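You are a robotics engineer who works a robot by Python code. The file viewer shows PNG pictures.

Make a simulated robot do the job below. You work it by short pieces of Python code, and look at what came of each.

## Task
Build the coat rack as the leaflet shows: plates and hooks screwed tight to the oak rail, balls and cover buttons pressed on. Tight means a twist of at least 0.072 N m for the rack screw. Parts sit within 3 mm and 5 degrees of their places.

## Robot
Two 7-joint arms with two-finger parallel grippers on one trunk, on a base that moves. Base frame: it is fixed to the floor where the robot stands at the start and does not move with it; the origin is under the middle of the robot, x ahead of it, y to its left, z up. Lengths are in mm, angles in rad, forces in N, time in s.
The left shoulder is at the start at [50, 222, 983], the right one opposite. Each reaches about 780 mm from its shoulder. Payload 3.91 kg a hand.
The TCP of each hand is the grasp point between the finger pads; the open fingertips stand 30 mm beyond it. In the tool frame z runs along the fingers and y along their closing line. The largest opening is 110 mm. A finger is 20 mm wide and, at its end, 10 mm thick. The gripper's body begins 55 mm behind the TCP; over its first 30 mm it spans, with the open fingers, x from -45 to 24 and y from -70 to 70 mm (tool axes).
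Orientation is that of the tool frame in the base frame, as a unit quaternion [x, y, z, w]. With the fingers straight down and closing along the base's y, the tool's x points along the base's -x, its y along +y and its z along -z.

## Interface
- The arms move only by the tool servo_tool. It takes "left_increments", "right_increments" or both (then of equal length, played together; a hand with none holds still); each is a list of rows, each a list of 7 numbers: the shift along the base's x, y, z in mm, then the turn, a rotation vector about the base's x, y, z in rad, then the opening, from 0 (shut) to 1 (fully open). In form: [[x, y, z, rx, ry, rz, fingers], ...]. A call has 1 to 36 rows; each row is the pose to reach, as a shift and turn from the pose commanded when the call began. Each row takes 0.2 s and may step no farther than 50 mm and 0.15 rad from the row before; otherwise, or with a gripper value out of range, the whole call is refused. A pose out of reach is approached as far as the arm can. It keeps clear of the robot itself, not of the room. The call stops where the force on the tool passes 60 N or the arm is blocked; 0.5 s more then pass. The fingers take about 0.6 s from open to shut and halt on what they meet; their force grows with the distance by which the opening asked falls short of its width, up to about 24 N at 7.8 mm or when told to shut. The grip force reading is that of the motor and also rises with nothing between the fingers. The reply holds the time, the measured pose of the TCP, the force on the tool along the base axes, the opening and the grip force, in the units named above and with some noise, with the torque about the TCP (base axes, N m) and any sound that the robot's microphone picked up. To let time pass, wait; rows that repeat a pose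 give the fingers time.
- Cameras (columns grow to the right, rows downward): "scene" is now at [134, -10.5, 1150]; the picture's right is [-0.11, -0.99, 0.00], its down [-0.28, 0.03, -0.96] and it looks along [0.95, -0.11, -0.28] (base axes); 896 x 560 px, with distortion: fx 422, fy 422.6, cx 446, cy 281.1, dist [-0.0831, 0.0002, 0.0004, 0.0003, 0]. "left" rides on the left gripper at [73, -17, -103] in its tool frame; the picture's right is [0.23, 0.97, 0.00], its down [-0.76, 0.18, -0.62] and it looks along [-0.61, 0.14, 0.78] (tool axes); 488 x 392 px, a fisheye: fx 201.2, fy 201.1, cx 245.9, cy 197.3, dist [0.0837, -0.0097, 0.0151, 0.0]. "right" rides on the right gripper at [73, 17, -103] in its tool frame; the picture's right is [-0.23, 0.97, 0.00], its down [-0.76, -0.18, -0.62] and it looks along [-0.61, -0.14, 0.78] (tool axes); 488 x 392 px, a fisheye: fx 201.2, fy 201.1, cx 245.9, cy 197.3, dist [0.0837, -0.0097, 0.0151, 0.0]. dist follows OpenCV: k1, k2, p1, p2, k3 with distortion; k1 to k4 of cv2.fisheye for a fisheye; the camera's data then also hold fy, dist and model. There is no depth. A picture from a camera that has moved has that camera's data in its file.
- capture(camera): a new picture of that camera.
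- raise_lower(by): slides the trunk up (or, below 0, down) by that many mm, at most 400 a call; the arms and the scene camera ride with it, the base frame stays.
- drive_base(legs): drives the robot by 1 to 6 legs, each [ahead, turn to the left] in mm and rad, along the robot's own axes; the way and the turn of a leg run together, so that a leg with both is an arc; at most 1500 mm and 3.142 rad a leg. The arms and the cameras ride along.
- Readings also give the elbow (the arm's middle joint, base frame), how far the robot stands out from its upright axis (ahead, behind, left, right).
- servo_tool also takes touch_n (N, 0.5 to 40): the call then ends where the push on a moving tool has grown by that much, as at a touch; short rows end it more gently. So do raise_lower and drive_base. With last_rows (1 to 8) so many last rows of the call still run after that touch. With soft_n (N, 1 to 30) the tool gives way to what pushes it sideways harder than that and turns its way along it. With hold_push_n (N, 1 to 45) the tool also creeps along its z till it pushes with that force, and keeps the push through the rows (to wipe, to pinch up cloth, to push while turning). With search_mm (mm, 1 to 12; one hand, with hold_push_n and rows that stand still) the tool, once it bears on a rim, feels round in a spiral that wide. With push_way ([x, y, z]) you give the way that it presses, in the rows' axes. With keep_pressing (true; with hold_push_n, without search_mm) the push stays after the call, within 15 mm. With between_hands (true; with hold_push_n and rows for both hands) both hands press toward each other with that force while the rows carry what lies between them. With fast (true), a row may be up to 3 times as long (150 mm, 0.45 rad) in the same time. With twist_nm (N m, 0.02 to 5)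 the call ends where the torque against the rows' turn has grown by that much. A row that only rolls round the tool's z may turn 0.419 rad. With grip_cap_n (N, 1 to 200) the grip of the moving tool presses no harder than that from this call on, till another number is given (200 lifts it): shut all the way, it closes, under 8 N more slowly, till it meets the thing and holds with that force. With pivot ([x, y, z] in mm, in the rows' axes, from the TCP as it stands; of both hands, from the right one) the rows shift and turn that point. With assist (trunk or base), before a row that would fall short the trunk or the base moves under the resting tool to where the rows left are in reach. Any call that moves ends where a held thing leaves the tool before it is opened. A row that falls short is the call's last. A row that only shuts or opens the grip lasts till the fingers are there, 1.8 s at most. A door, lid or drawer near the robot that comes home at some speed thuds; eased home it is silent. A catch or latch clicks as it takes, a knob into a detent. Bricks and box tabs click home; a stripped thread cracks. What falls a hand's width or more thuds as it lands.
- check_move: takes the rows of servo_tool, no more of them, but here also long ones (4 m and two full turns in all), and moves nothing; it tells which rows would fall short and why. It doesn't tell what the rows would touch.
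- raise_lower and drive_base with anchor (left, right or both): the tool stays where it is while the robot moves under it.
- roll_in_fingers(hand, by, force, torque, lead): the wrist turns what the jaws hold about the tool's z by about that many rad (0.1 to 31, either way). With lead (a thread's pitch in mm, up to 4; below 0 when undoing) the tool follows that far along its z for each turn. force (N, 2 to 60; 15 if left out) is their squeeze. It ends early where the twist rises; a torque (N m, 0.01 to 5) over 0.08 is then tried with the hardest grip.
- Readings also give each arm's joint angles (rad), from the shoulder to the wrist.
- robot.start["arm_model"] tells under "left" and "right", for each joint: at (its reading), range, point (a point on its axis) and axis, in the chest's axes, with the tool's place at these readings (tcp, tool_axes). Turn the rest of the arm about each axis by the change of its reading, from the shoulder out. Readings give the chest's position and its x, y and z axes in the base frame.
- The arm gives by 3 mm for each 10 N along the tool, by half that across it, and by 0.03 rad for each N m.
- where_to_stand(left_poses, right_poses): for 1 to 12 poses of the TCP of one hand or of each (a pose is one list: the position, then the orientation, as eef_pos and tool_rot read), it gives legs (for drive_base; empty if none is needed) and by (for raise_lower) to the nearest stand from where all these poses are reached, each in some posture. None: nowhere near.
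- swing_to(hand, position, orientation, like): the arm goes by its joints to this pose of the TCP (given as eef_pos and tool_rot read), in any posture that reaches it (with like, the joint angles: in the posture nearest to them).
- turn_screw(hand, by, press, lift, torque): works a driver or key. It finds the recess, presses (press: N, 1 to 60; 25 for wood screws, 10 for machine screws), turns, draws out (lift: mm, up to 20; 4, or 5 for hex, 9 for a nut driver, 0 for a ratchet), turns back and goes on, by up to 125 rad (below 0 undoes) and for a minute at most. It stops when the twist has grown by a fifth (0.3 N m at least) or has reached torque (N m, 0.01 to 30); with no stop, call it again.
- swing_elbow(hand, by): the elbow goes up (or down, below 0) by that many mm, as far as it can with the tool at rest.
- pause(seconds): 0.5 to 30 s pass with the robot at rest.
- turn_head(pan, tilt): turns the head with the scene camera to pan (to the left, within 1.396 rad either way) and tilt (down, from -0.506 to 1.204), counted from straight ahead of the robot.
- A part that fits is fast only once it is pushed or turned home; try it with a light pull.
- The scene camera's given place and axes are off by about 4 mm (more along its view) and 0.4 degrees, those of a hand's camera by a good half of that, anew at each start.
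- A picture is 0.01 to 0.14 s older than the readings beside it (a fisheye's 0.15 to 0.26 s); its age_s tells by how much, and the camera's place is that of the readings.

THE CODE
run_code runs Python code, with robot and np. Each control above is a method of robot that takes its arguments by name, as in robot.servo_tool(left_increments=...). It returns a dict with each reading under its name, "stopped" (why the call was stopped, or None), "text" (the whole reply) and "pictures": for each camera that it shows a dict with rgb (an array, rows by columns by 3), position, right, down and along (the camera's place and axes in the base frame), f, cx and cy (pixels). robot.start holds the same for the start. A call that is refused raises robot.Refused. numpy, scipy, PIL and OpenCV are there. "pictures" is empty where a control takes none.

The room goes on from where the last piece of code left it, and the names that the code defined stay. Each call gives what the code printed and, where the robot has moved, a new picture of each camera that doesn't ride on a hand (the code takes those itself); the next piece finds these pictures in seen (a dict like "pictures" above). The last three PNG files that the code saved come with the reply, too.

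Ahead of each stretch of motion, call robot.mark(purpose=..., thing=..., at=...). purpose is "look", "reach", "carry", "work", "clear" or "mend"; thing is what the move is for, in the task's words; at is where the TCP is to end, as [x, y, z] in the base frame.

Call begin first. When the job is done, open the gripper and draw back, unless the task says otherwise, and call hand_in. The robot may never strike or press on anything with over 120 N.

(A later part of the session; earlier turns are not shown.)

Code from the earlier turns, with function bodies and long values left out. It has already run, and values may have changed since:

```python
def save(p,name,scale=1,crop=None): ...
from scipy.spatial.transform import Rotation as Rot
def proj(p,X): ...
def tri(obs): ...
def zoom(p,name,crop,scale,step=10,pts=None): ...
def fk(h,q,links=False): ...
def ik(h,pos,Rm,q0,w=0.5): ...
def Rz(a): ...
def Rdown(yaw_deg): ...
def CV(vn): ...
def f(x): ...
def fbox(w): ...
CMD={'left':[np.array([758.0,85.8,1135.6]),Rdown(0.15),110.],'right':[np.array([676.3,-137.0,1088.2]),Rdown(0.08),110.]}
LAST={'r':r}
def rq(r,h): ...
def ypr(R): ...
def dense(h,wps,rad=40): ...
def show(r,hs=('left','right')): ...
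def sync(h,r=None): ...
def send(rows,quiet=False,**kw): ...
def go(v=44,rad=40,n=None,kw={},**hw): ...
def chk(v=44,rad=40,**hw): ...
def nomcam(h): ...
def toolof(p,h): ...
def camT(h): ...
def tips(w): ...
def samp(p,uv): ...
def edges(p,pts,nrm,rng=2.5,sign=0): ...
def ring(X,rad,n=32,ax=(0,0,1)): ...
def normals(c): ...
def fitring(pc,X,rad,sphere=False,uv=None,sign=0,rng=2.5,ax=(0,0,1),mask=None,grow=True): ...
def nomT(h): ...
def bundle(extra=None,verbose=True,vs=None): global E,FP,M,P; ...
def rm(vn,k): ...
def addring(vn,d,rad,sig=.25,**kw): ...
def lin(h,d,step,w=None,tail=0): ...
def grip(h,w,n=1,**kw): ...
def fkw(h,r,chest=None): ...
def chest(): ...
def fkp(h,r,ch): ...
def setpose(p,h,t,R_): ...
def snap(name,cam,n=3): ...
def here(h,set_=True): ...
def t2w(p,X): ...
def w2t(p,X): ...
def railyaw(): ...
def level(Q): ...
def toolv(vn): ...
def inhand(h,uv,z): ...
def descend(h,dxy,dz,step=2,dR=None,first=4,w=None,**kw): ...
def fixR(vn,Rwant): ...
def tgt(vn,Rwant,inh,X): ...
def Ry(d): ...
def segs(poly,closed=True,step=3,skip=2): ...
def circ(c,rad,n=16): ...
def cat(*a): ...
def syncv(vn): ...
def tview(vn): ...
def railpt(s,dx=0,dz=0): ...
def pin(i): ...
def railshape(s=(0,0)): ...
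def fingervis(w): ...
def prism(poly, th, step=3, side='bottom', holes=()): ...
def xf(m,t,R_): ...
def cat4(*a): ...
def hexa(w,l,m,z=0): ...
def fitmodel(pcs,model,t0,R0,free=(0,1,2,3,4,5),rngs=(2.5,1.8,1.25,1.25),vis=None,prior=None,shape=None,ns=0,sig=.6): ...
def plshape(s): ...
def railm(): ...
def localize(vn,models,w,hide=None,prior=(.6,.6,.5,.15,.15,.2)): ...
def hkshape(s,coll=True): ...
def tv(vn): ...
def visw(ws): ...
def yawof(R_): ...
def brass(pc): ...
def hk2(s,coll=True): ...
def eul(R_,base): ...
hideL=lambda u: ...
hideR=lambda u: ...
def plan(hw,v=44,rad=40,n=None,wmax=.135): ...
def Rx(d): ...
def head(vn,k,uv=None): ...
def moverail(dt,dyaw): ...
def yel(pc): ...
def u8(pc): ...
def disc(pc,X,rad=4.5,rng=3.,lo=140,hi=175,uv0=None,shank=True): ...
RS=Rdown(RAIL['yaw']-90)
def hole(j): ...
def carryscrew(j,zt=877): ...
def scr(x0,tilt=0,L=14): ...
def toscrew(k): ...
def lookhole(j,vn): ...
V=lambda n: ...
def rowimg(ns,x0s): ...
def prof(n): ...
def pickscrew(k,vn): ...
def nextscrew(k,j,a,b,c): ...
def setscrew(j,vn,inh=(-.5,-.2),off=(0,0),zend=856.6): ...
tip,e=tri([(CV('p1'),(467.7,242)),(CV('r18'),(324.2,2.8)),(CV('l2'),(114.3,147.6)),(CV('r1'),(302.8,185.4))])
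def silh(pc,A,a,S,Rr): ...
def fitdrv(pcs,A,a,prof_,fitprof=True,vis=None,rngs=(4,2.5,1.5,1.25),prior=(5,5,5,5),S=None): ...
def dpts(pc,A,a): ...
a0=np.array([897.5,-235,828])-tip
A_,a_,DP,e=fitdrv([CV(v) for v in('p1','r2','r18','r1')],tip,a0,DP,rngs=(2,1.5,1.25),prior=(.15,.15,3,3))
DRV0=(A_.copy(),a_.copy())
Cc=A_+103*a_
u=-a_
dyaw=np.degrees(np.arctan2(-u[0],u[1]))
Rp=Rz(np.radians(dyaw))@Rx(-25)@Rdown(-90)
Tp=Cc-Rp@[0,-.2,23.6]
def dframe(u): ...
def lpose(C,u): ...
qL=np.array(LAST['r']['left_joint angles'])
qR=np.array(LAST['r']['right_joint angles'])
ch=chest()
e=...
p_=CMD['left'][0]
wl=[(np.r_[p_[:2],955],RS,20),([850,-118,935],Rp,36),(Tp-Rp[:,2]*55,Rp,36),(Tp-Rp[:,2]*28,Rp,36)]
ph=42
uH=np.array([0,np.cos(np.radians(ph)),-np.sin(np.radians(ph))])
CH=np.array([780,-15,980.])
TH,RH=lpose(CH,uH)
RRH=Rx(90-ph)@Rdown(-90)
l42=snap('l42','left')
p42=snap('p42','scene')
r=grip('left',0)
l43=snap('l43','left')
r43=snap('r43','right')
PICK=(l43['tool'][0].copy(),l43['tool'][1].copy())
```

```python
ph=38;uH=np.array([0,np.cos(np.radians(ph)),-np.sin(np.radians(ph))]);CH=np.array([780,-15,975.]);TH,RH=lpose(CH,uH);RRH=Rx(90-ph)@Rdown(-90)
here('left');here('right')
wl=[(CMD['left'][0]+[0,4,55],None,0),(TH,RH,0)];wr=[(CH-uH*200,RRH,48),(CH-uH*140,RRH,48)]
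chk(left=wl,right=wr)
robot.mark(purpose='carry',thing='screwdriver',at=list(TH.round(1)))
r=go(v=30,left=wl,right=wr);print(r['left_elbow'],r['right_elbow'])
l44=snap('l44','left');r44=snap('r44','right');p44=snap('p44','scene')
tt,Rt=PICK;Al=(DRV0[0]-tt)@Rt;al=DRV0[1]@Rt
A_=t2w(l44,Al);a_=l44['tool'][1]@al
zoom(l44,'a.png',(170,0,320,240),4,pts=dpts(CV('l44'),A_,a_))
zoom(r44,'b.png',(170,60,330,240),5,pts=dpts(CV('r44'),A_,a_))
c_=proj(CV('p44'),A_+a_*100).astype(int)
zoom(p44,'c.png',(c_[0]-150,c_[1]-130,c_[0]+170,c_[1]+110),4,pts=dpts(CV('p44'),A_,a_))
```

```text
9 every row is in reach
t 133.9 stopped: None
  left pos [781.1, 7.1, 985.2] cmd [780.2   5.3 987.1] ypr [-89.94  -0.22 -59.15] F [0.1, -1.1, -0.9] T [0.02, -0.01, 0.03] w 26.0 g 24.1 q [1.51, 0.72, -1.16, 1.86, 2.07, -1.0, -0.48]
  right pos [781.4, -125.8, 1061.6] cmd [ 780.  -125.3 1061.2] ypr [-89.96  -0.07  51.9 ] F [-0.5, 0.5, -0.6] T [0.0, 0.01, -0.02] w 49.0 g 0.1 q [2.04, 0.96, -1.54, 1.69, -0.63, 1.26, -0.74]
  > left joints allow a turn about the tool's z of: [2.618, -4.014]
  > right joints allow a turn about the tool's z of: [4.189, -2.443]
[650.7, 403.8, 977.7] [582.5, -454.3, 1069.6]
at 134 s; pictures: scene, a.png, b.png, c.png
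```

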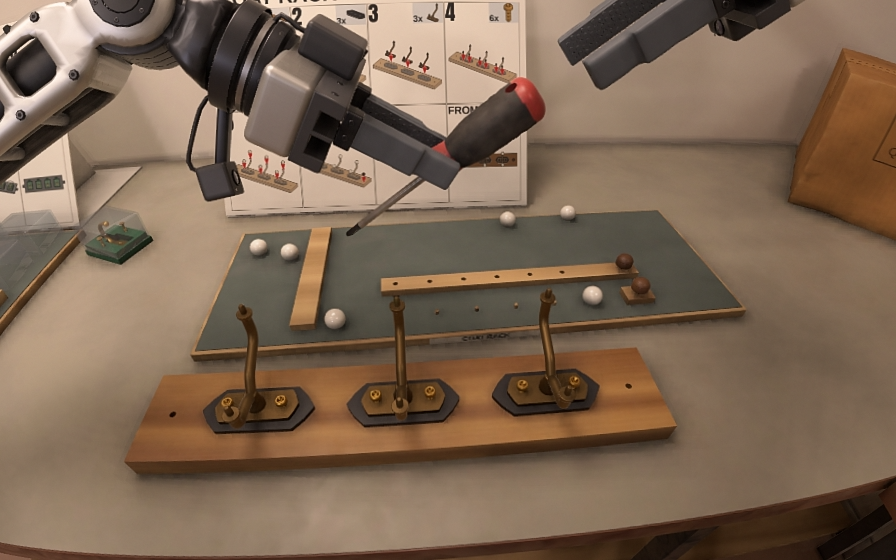

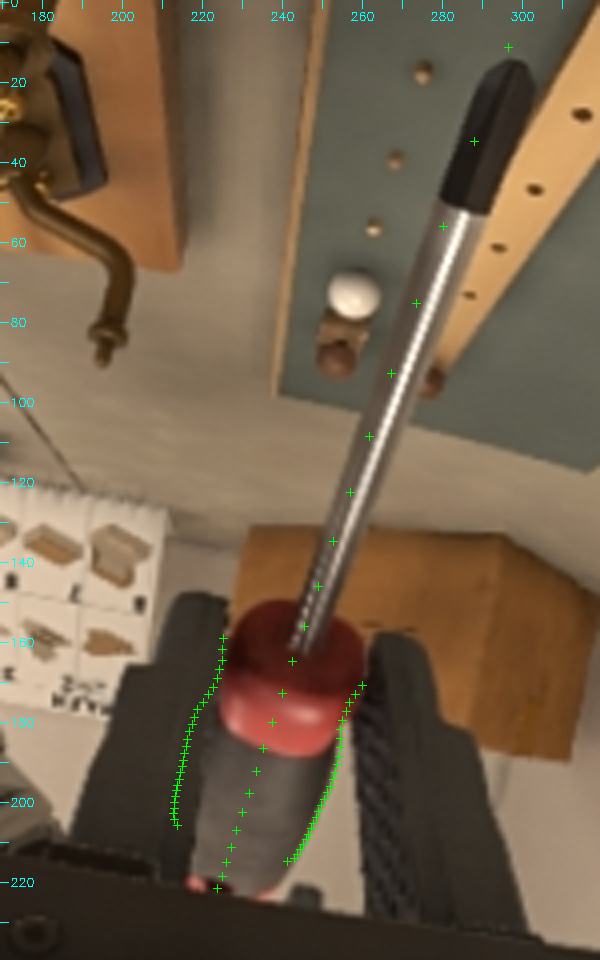

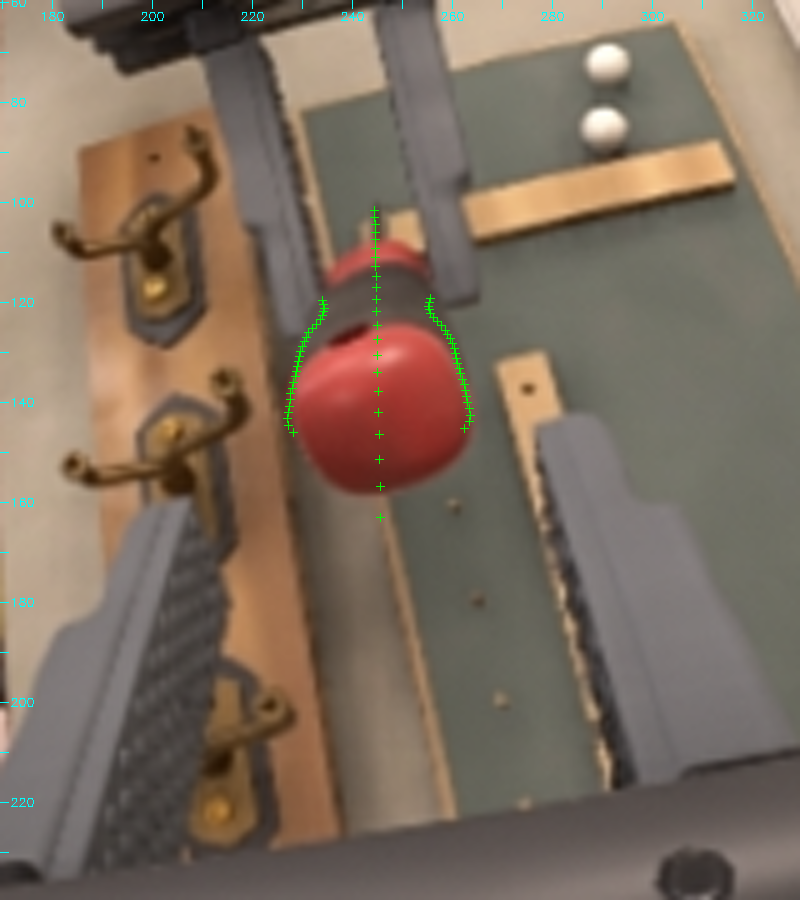

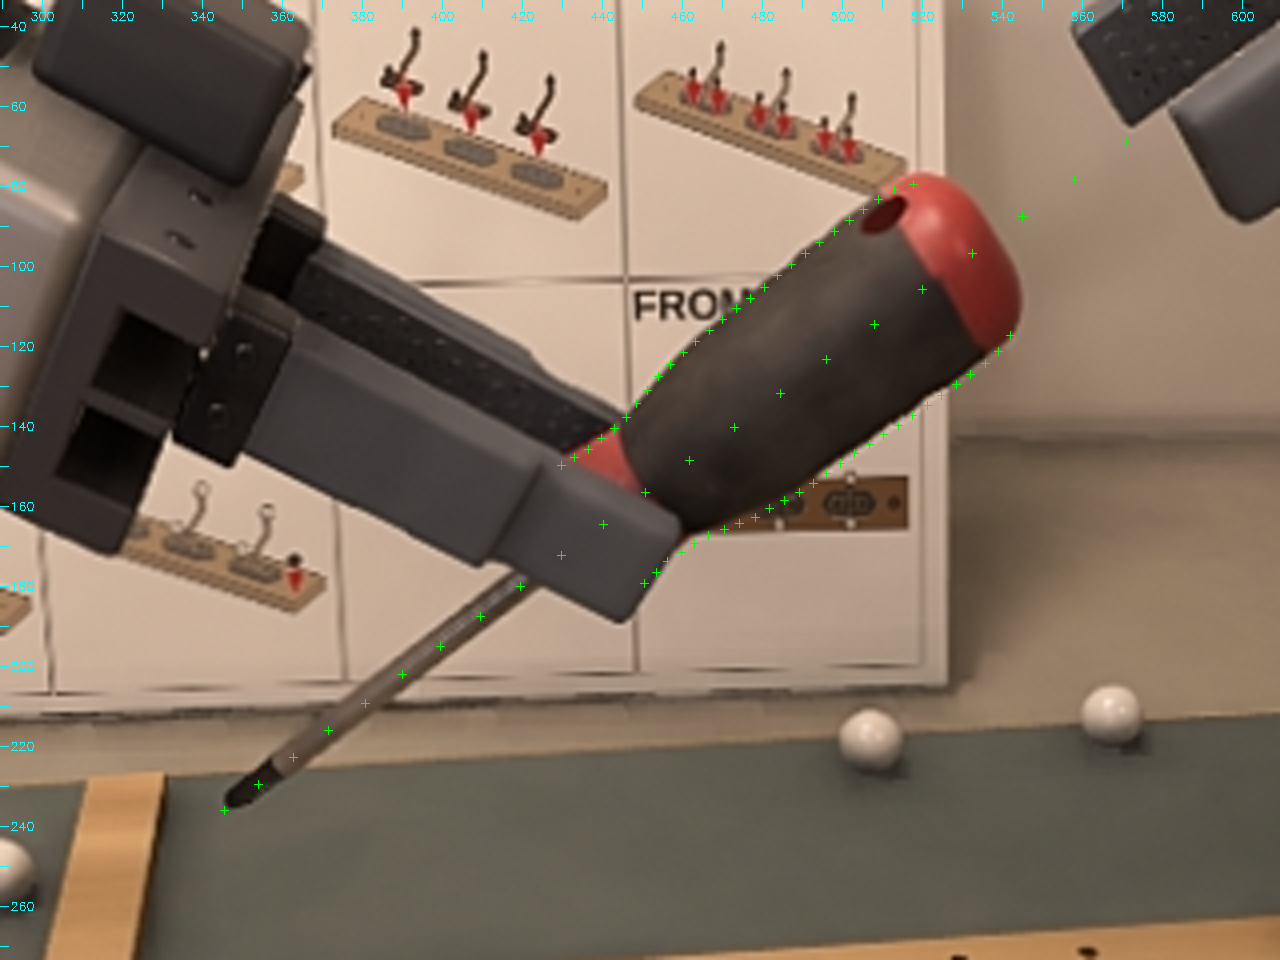

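```python
DP[0]=2.9
tp,e=tri([(CV('p44'),(346.3,234.7)),(CV('l44'),(298.3,14.2))]);print(tp,e,A_)
S2=np.r_[np.arange(6,78,3.),np.arange(120,176,3.)]
def vis44(i,pc,X):
    s=np.r_[S2,S2]
    if i==0: return np.ones(len(X),bool)
    if i==1: return s<80
    return s>150
A2,a2,pr,e=fitdrv([CV('p44'),CV('l44'),CV('r44')],tp,a_,DP,fitprof=True,vis=vis44,rngs=(2,1.5,1.25),S=S2);print(A2,a2*100,a_*100,pr,e)
DPs=DP.copy();DP=pr
zoom(p44,'a.png',(c_[0]-150,c_[1]-130,c_[0]+170,c_[1]+110),4,pts=dpts(CV('p44'),A2,a2))
save(np.hstack([zoom(l44,None,(200,0,320,200),4,pts=dpts(CV('l44'),A2,a2)),zoom(r44,None,(200,80,300,180),8,pts=dpts(CV('r44'),A2,a2))]),'b.png')
tr,Rr=r44['tool'];print('axis in right tool',(A2-tr)@Rr,(A2+187*a2-tr)@Rr,a2@Rr)
```

```text
[779.79  66.51 910.94] [array([-0. ,  0.1]), array([0. , 0.1])] [778.77  67.09 910.36]
[780.16  66.3  910.67] [ -0.27 -78.86  61.49] [  0.41 -79.17  61.09] [ 2.93 13.34 12.43 12.28 14.84 16.1  16.35 16.59 16.32 12.21] 0.10402419829159398
axis in right tool [ -0.86   0.65 244.14] [-1.58  0.3  57.14] [-0. -0. -1.]
at 134 s; pictures: a.png, b.png
```

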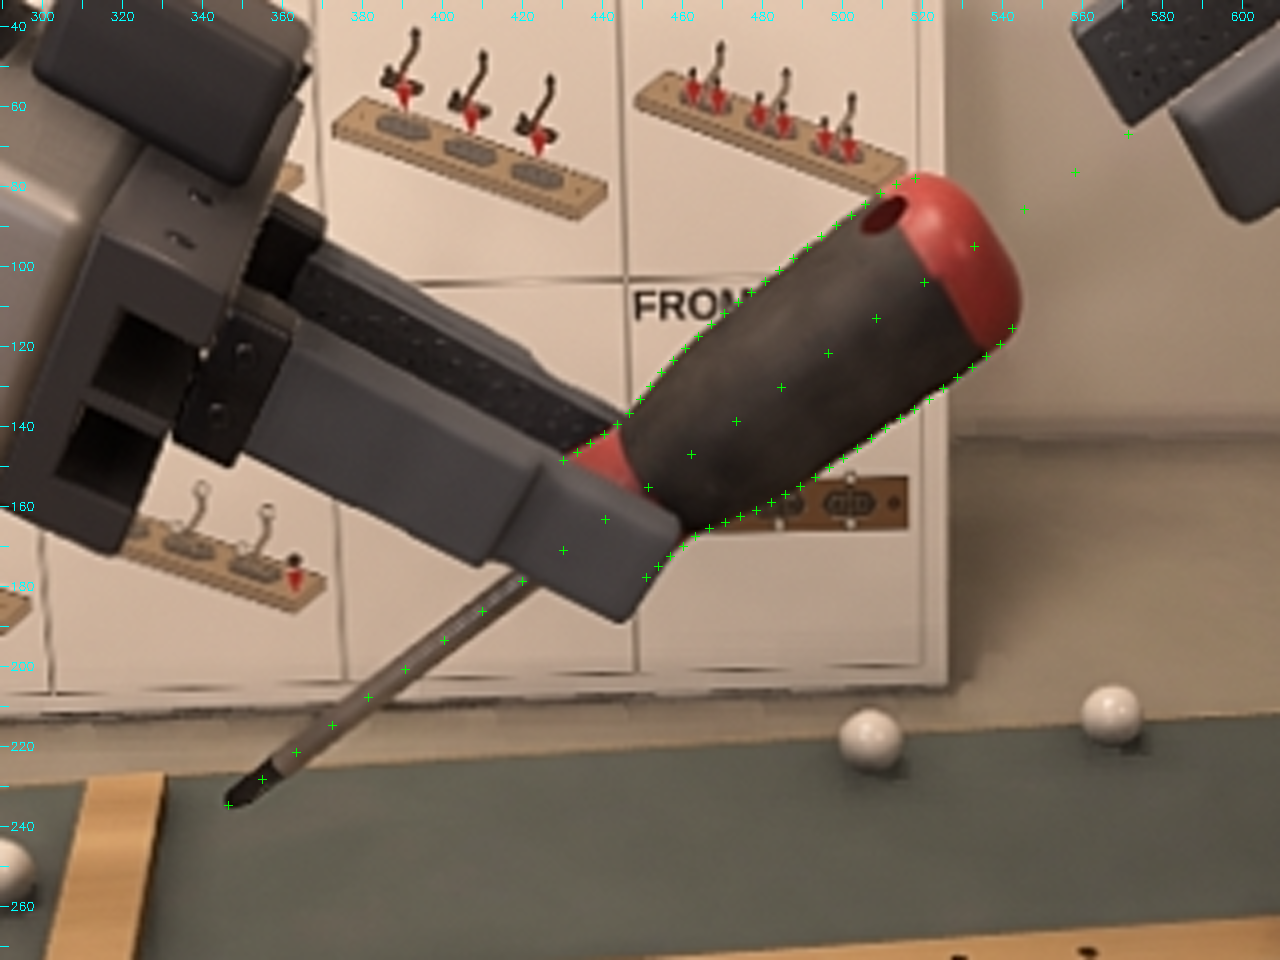

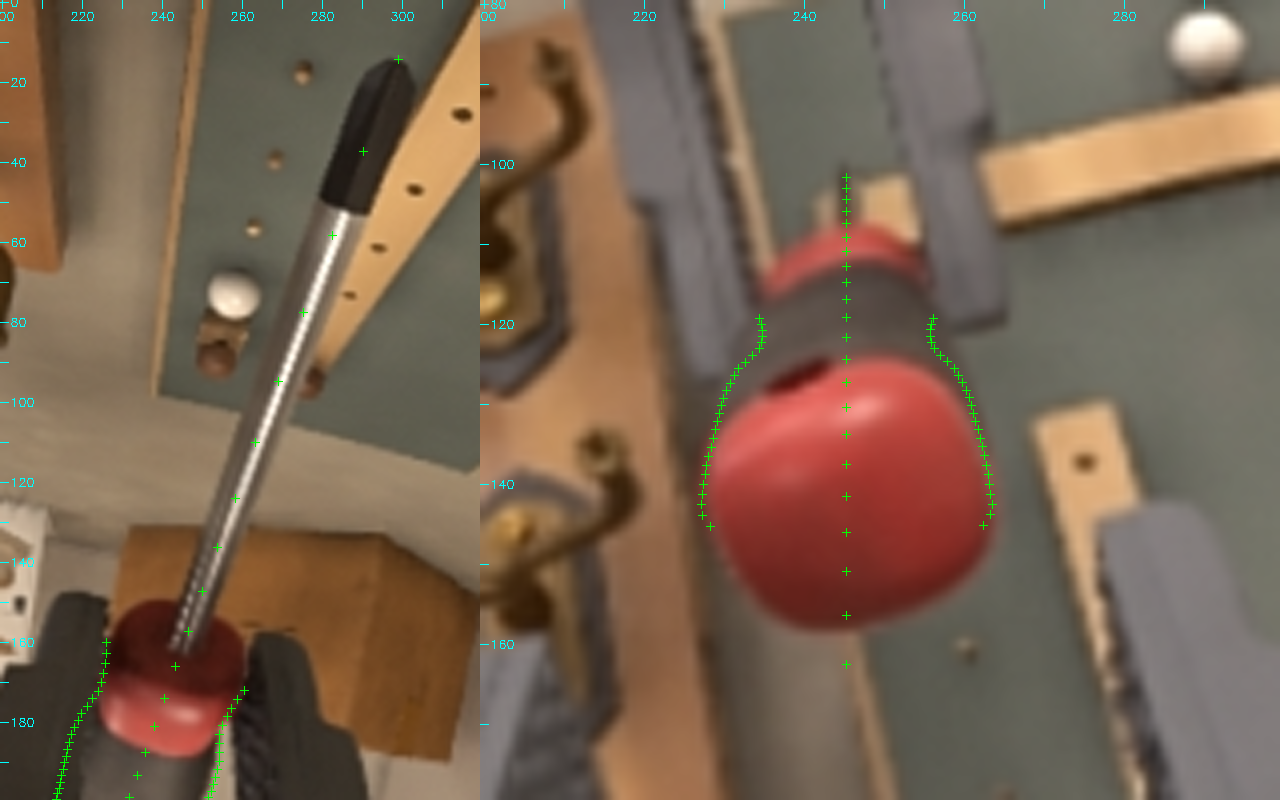

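```python
hh,e=tri([(CV('p44'),(510,87)),(CV('r44'),(239.2,126.4))]);q=hh-A2;s_=q@a2;rad_=q-s_*a2;print(hh,e,s_,np.linalg.norm(rad_),rad_@Rr,np.degrees(np.arctan2((rad_@Rr)[1],(rad_@Rr)[0])))
ang=np.arctan2((rad_@Rr)[1],(rad_@Rr)[0])
z_=-a2;x_=rad_/np.linalg.norm(rad_);RG=np.c_[x_,np.cross(z_,x_),z_];TG=A2+156*a2-RG@[0,-.3,0];print(TG,ypr(RG),RG)
here('right');chk(right=[(TG-z_*50,RG,46),(TG,RG,42)])
```

```text
[ 777.65  -58.54 1027.6 ] [array([-0.5, -0.4]), array([-0. ,  0.4])] 170.36257761356484 15.57339794320077 [15.44 -2.04 -0.06] -7.526089543591674
[ 780.04  -56.69 1006.63] [-82.41  -0.15  52.05] [[-0.13  0.99  0.  ]
 [ 0.61  0.08  0.79]
 [ 0.78  0.11 -0.61]]
5 every row is in reach
at 134 s; pictures: scene
```

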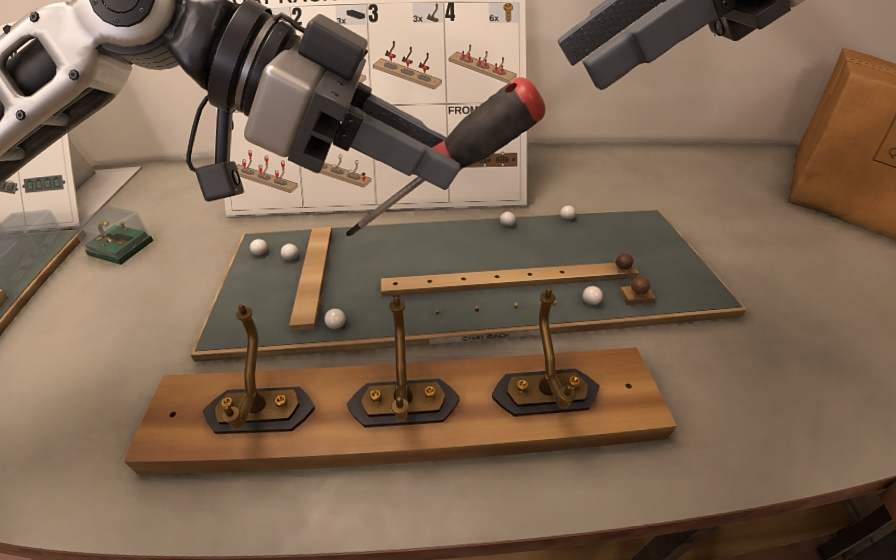

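```python
robot.mark(purpose='reach',thing='screwdriver',at=list(TG.round(1)))
r=go(v=22,right=[(TG-z_*50,RG,46),(TG,RG,42)])
l45=snap('l45','left');r45=snap('r45','right');p45=snap('p45','scene')
tr,Rr=r45['tool'];print('axis in right tool',(A2-tr)@Rr,(A2+187*a2-tr)@Rr,l45['tool'][0]-l44['tool'][0])
def tipsw(w): return np.array([[x,s*(w/2+t),z] for s in(1,-1) for x in(10,-10) for t in(.8,) for z in(30,0,-30)])
zoom(p45,'a.png',(c_[0]-150,c_[1]-130,c_[0]+170,c_[1]+110),4,pts=np.vstack([dpts(CV('p45'),A2,a2),proj(CV('p45'),t2w(r45,tipsw(42)))]))
zoom(r45,'b.png',(180,90,320,240),6,pts=dpts(CV('r45'),A2,a2))
```

```text
t 135.7 stopped: None
  right pos [783.4, -56.9, 1005.8] cmd [ 780.   -56.7 1006.6] ypr [-82.46  -0.09  52.3 ] F [-0.2, 0.8, -0.5] T [0.0, 0.0, 0.02] w 42.0 g 0.1 q [1.94, 0.85, -1.58, 1.81, -0.74, 1.01, -0.82]
  > right joints allow a turn about the tool's z of: [4.538, -2.443]
axis in right tool [  0.23  -1.34 155.34] [  1.08  -1.6  -31.66] [ 0.73 -0.05 -0.47]
at 136 s; pictures: scene, a.png, b.png
```

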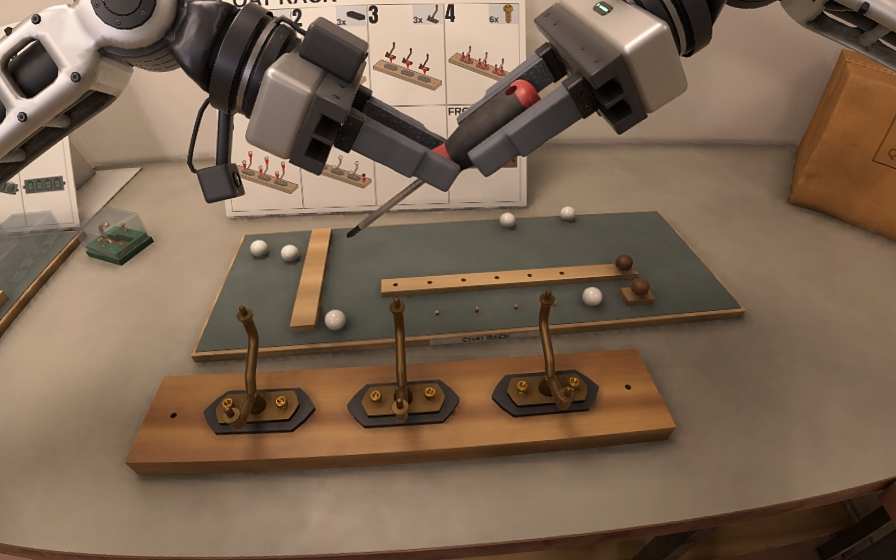

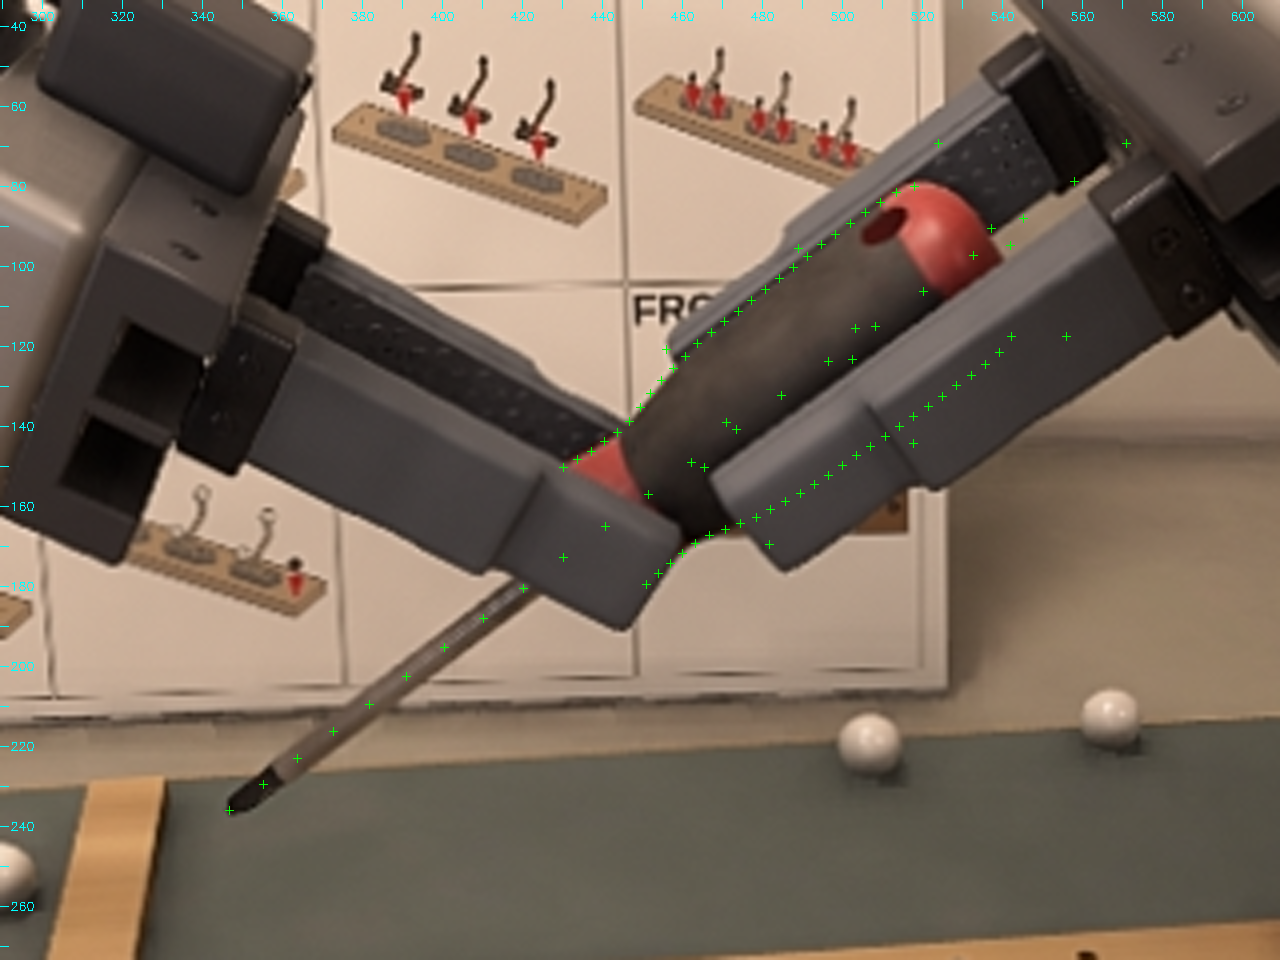

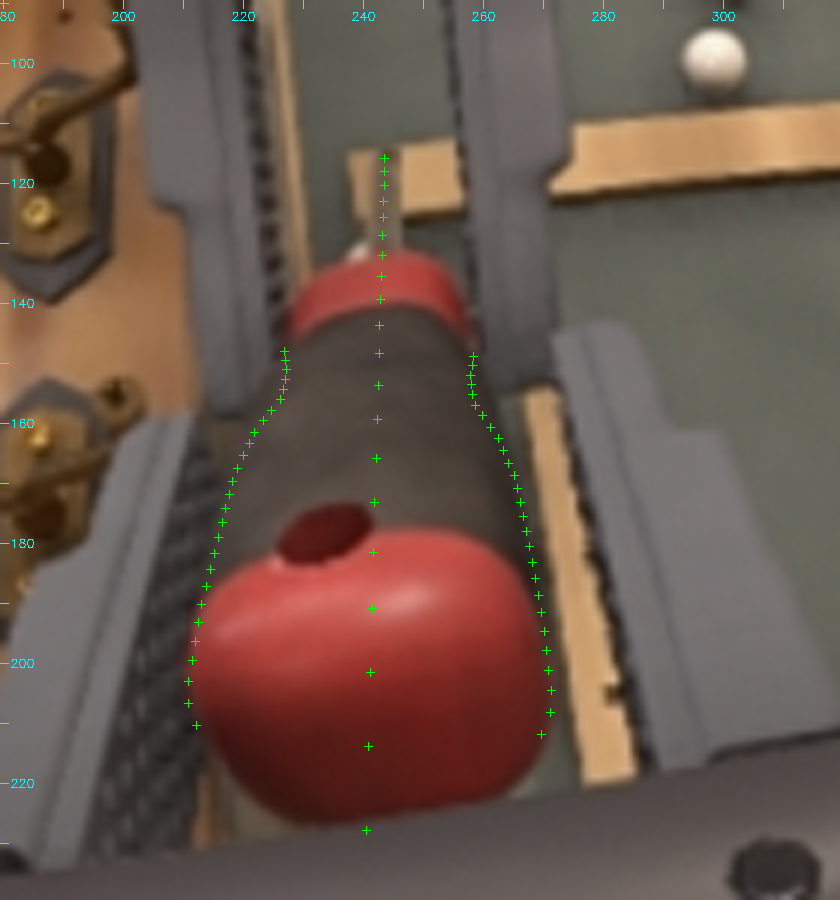

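```python
robot.mark(purpose='reach',thing='screwdriver',at=list(TG.round(1)))
r=grip('right',0,grip_cap_n=200)
robot.mark(purpose='clear',thing='screwdriver',at=[780,5,987])
r=grip('left',42);show(r,['right'])
l46=snap('l46','left');r46=snap('r46','right');p46=snap('p46','scene')
HAND={'left':l46['tool'],'right':r46['tool']}
S3=np.r_[np.arange(6,78,3.)]
A3,a3,pr,e=fitdrv([CV('p46'),CV('l46'),CV('r46')],A2,a2,DP,fitprof=False,vis=vis44,rngs=(2.5,1.5,1.25),S=S2);print(A3,a3*100,e)
tr,Rr=r46['tool'];print('axis in right tool',(A3-tr)@Rr,(A3+187*a3-tr)@Rr)
zoom(p46,'a.png',(c_[0]-150,c_[1]-130,c_[0]+170,c_[1]+110),4,pts=dpts(CV('p46'),A3,a3))
save(np.hstack([zoom(l46,None,(200,0,320,225),4,pts=dpts(CV('l46'),A3,a3)),zoom(r46,None,(180,90,320,240),6,pts=dpts(CV('r46'),A3,a3))]),'b.png')
```

```text
t 136.5 stopped: None
  right pos [783.4, -57.0, 1005.8] cmd [ 780.   -56.7 1006.6] ypr [-82.46  -0.09  52.3 ] F [0.7, 0.0, 0.4] T [0.01, 0.01, -0.02] w 31.8 g 23.9 q [1.94, 0.85, -1.58, 1.81, -0.74, 1.01, -0.82]
  > right joints allow a turn about the tool's z of: [4.538, -2.443]
t 137.1 stopped: None
  left pos [780.4, 6.1, 986.0] cmd [780.2   5.3 987.1] ypr [-89.87  -0.26 -59.11] F [-0.4, -0.4, 0.0] T [-0.04, -0.04, 0.0] w 41.9 g 0.0 q [1.51, 0.72, -1.16, 1.86, 2.07, -0.99, -0.47]
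  > left joints allow a turn about the tool's z of: [2.618, -4.014]
t 137.1 stopped: None
  right pos [783.5, -57.0, 1005.4] cmd [ 780.   -56.7 1006.6] ypr [-82.46  -0.09  52.3 ] F [-0.3, 0.0, 0.2] T [-0.03, -0.02, 0.01] w 31.8 g 24.5 q [1.94, 0.85, -1.58, 1.81, -0.74, 1.01, -0.82]
  > left joints allow a turn about the tool's z of: [2.618, -4.014]
[780.04  65.28 909.35] [ -0.81 -78.14  62.4 ] 0.32191815717099276
axis in right tool [ -0.51  -1.58 155.34] [  2.12  -2.61 -31.64]
at 137 s; pictures: scene, a.png, b.png
```

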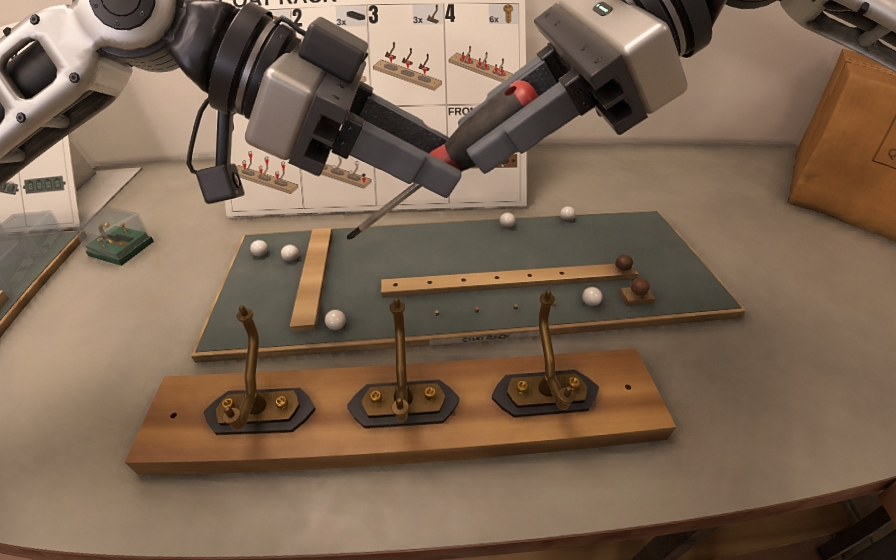

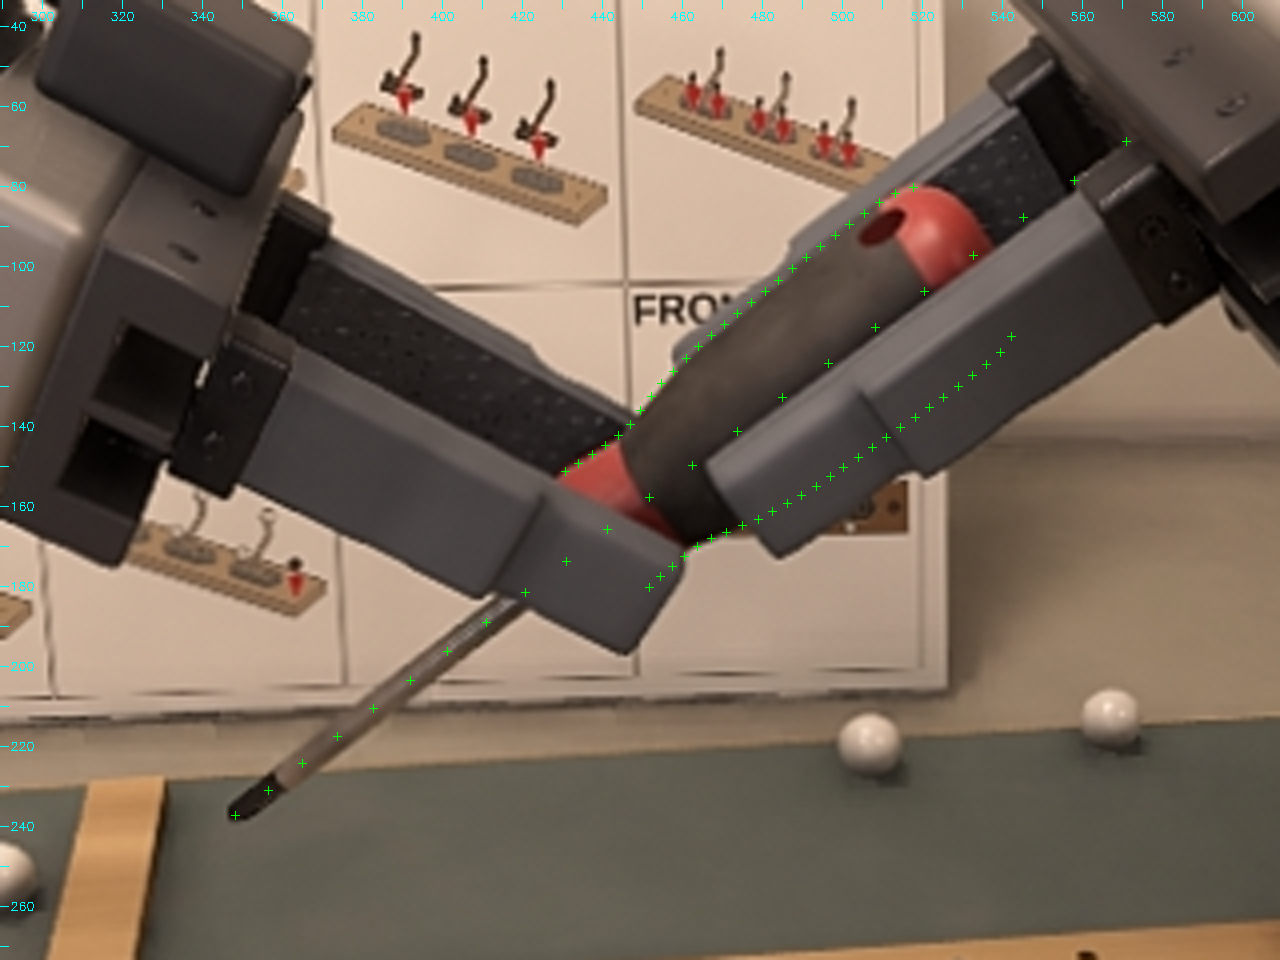

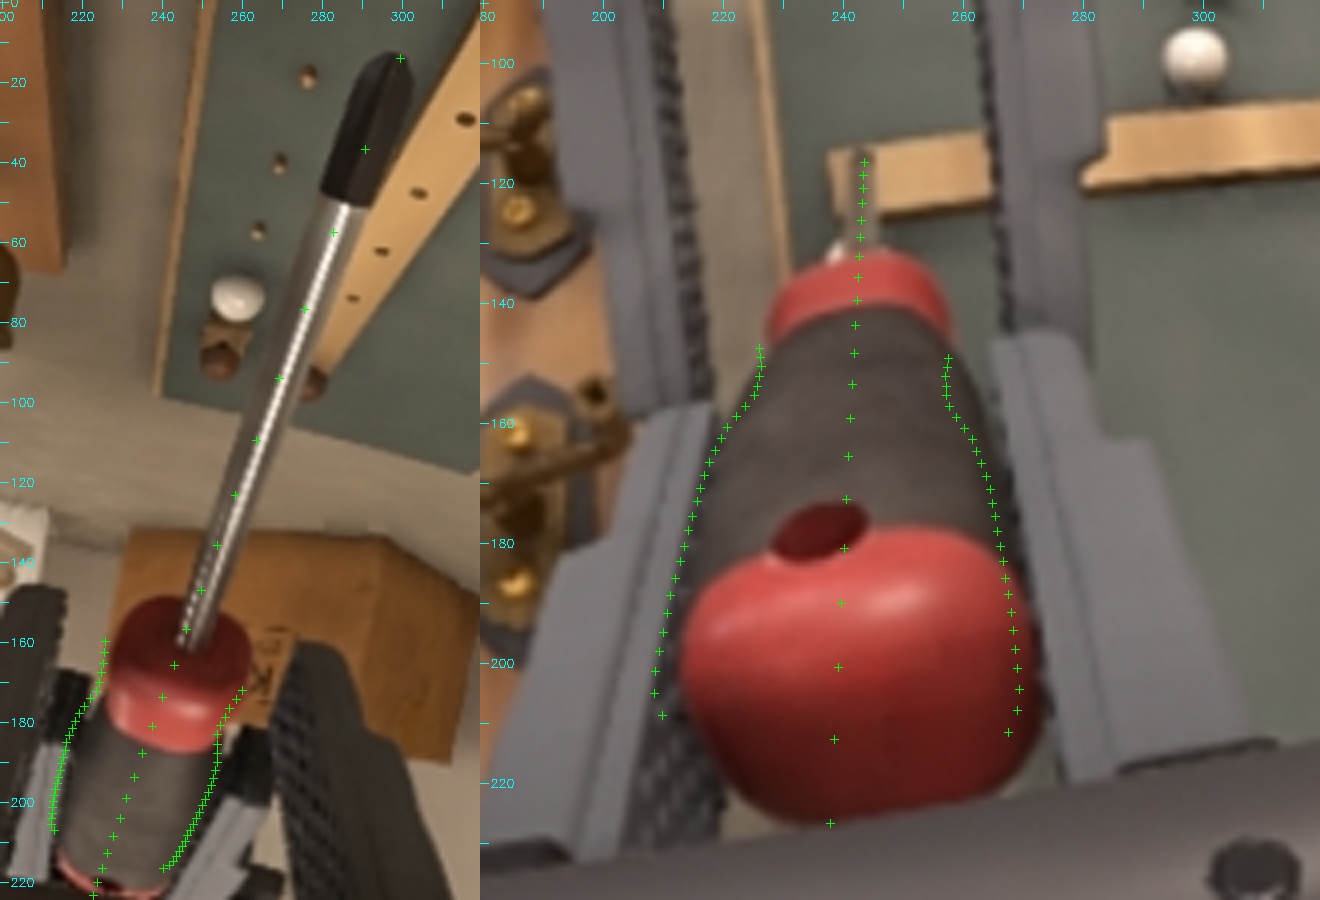

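```python
def merge(rows,delay={}):
    n=max(len(R)+delay.get(h,0) for h,R in rows.items());o={}
    for h,R in rows.items():
        pre=np.tile(np.r_[np.zeros(6),CMD[h][2]/110],(delay.get(h,0),1));o[h]=np.vstack([pre,R,np.tile(R[-1],(n-len(R)-len(pre),1))])
    return o
here('left');here('right')
TIP=np.array([-.4,-1.2,156.])
RV=Rdown(-85);T0=np.r_[hole(0)[:2],841]-RV@TIP
wl=[(CMD['left'][0]-CMD['left'][1][:,2]*70,None,42),([775,345,1010],Rx(-35)@Rdown(-90),42)]
wr=[([738,15,1062],Rx(16)@Rdown(-84),0),([680,100,1045],RV,0),(T0+[0,0,38],RV,0),(T0,RV,0)]
rows=merge({'left':plan({'left':wl},42)['left'],'right':plan({'right':wr},34,25)['right']},{'right':3})
print(robot.check_move(left_increments=rows['left'].round(4).tolist(),right_increments=rows['right'].round(4).tolist())['text'])
for a,b in zip(rows['left'],rows['right']):
    R_=Rot.from_rotvec(b[3:6]).as_matrix()@CMD['right'][1];print((CMD['left'][0]+a[:3]).round(0),(CMD['right'][0]+b[:3]).round(0),(CMD['right'][0]+b[:3]+R_@TIP).round(0))
```

```text
every row is in reach
[779.  25. 997.] [ 781.  -57. 1005.] [780.  66. 909.]
[ 779.   62. 1015.] [ 781.  -57. 1005.] [780.  66. 909.]
[ 779.  102. 1020.] [ 781.  -57. 1005.] [780.  66. 909.]
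[ 778.  143. 1019.] [ 776.  -49. 1012.] [776.  67. 907.]
[ 777.  184. 1017.] [ 767.  -34. 1024.] [767.  67. 905.]
[ 777.  225. 1015.] [ 758.  -19. 1035.] [758.  66. 904.]
[ 776.  266. 1013.] [ 749.   -4. 1047.] [748.  63. 906.]
[ 776.  307. 1012.] [ 738.   14. 1057.] [737.  61. 908.]
[ 775.  334. 1010.] [ 721.   40. 1057.] [720.  70. 904.]
[ 775.  344. 1010.] [ 702.   67. 1052.] [701.  84. 896.]
[ 775.  345. 1010.] [ 685.   95. 1046.] [684.  99. 890.]
[ 775.  345. 1010.] [ 677.  127. 1040.] [676. 126. 884.]
[ 775.  345. 1010.] [ 674.  156. 1027.] [673. 156. 871.]
[ 775.  345. 1010.] [ 674.  159. 1006.] [673. 158. 850.]
[ 775.  345. 1010.] [674. 159. 998.] [673. 158. 842.]
[ 775.  345. 1010.] [674. 159. 997.] [673. 158. 841.]
at 137 s; pictures: scene
```

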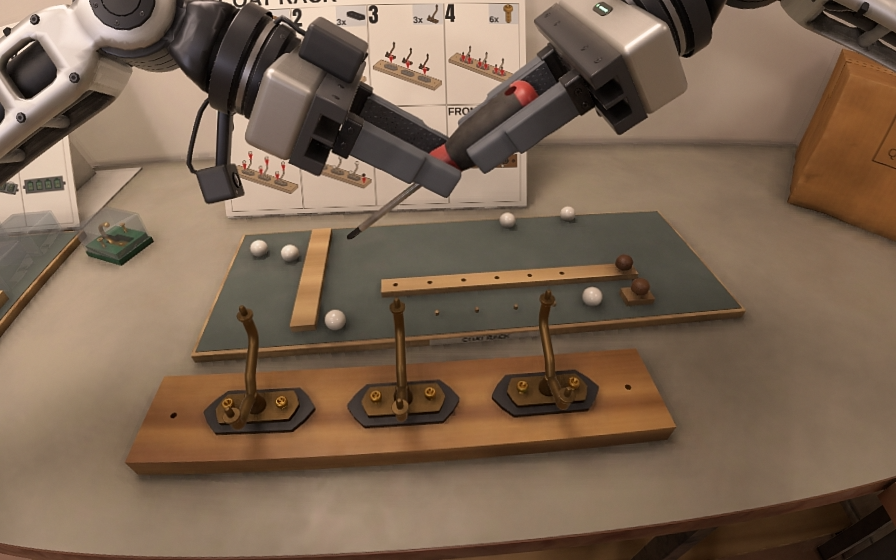

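```python
robot.mark(purpose='carry',thing='screwdriver',at=list(T0.round(1)))
r=send(rows);print(r['left_elbow'],r['right_elbow'])
l47=snap('l47','left');r47=snap('r47','right');p47=snap('p47','scene')
tp=t2w(r47,TIP);print(r47['tool'][0],ypr(r47['tool'][1]),tp,p47['position'])
hd=np.r_[hole(0)[:2],833.3]
zoom(p47,'a.png',(170,330,300,440),9,pts=proj(CV('p47'),[tp,hd]))
zoom(r47,'b.png',(205,80,285,160),12,pts=proj(CV('r47'),[tp,hd]))
save(l47,'c.png',2)
```

```text
t 140.6 stopped: None
  left pos [775.4, 344.4, 1010.7] cmd [ 775.  345. 1010.] ypr [-90.13   0.13 -35.15] F [0.3, 0.2, -0.6] T [-0.01, -0.02, 0.04] w 41.9 g 0.1 q [1.64, 1.19, -1.04, 1.44, 2.15, -1.92, -1.03]
  right pos [673.8, 158.5, 995.5] cmd [673.8 159.  997. ] ypr [-85.06   0.09   0.24] F [-0.5, 0.0, -0.6] T [-0.03, 0.02, 0.0] w 31.8 g 24.0 q [2.35, -0.26, -1.7, 1.23, -0.75, 1.53, -0.23]
  > left joints allow a turn about the tool's z of: [1.92, -4.014]
  > right joints allow a turn about the tool's z of: [0.698, -2.967]
[536.7, 488.6, 1004.9] [615.6, -125.6, 1178.7]
[672.93 159.07 998.15] [-85.01  -0.08   0.46] [671.99 159.84 842.15] [ 488.9   -3.8 1112.8]
at 141 s; pictures: scene, a.png, b.png, c.png
```

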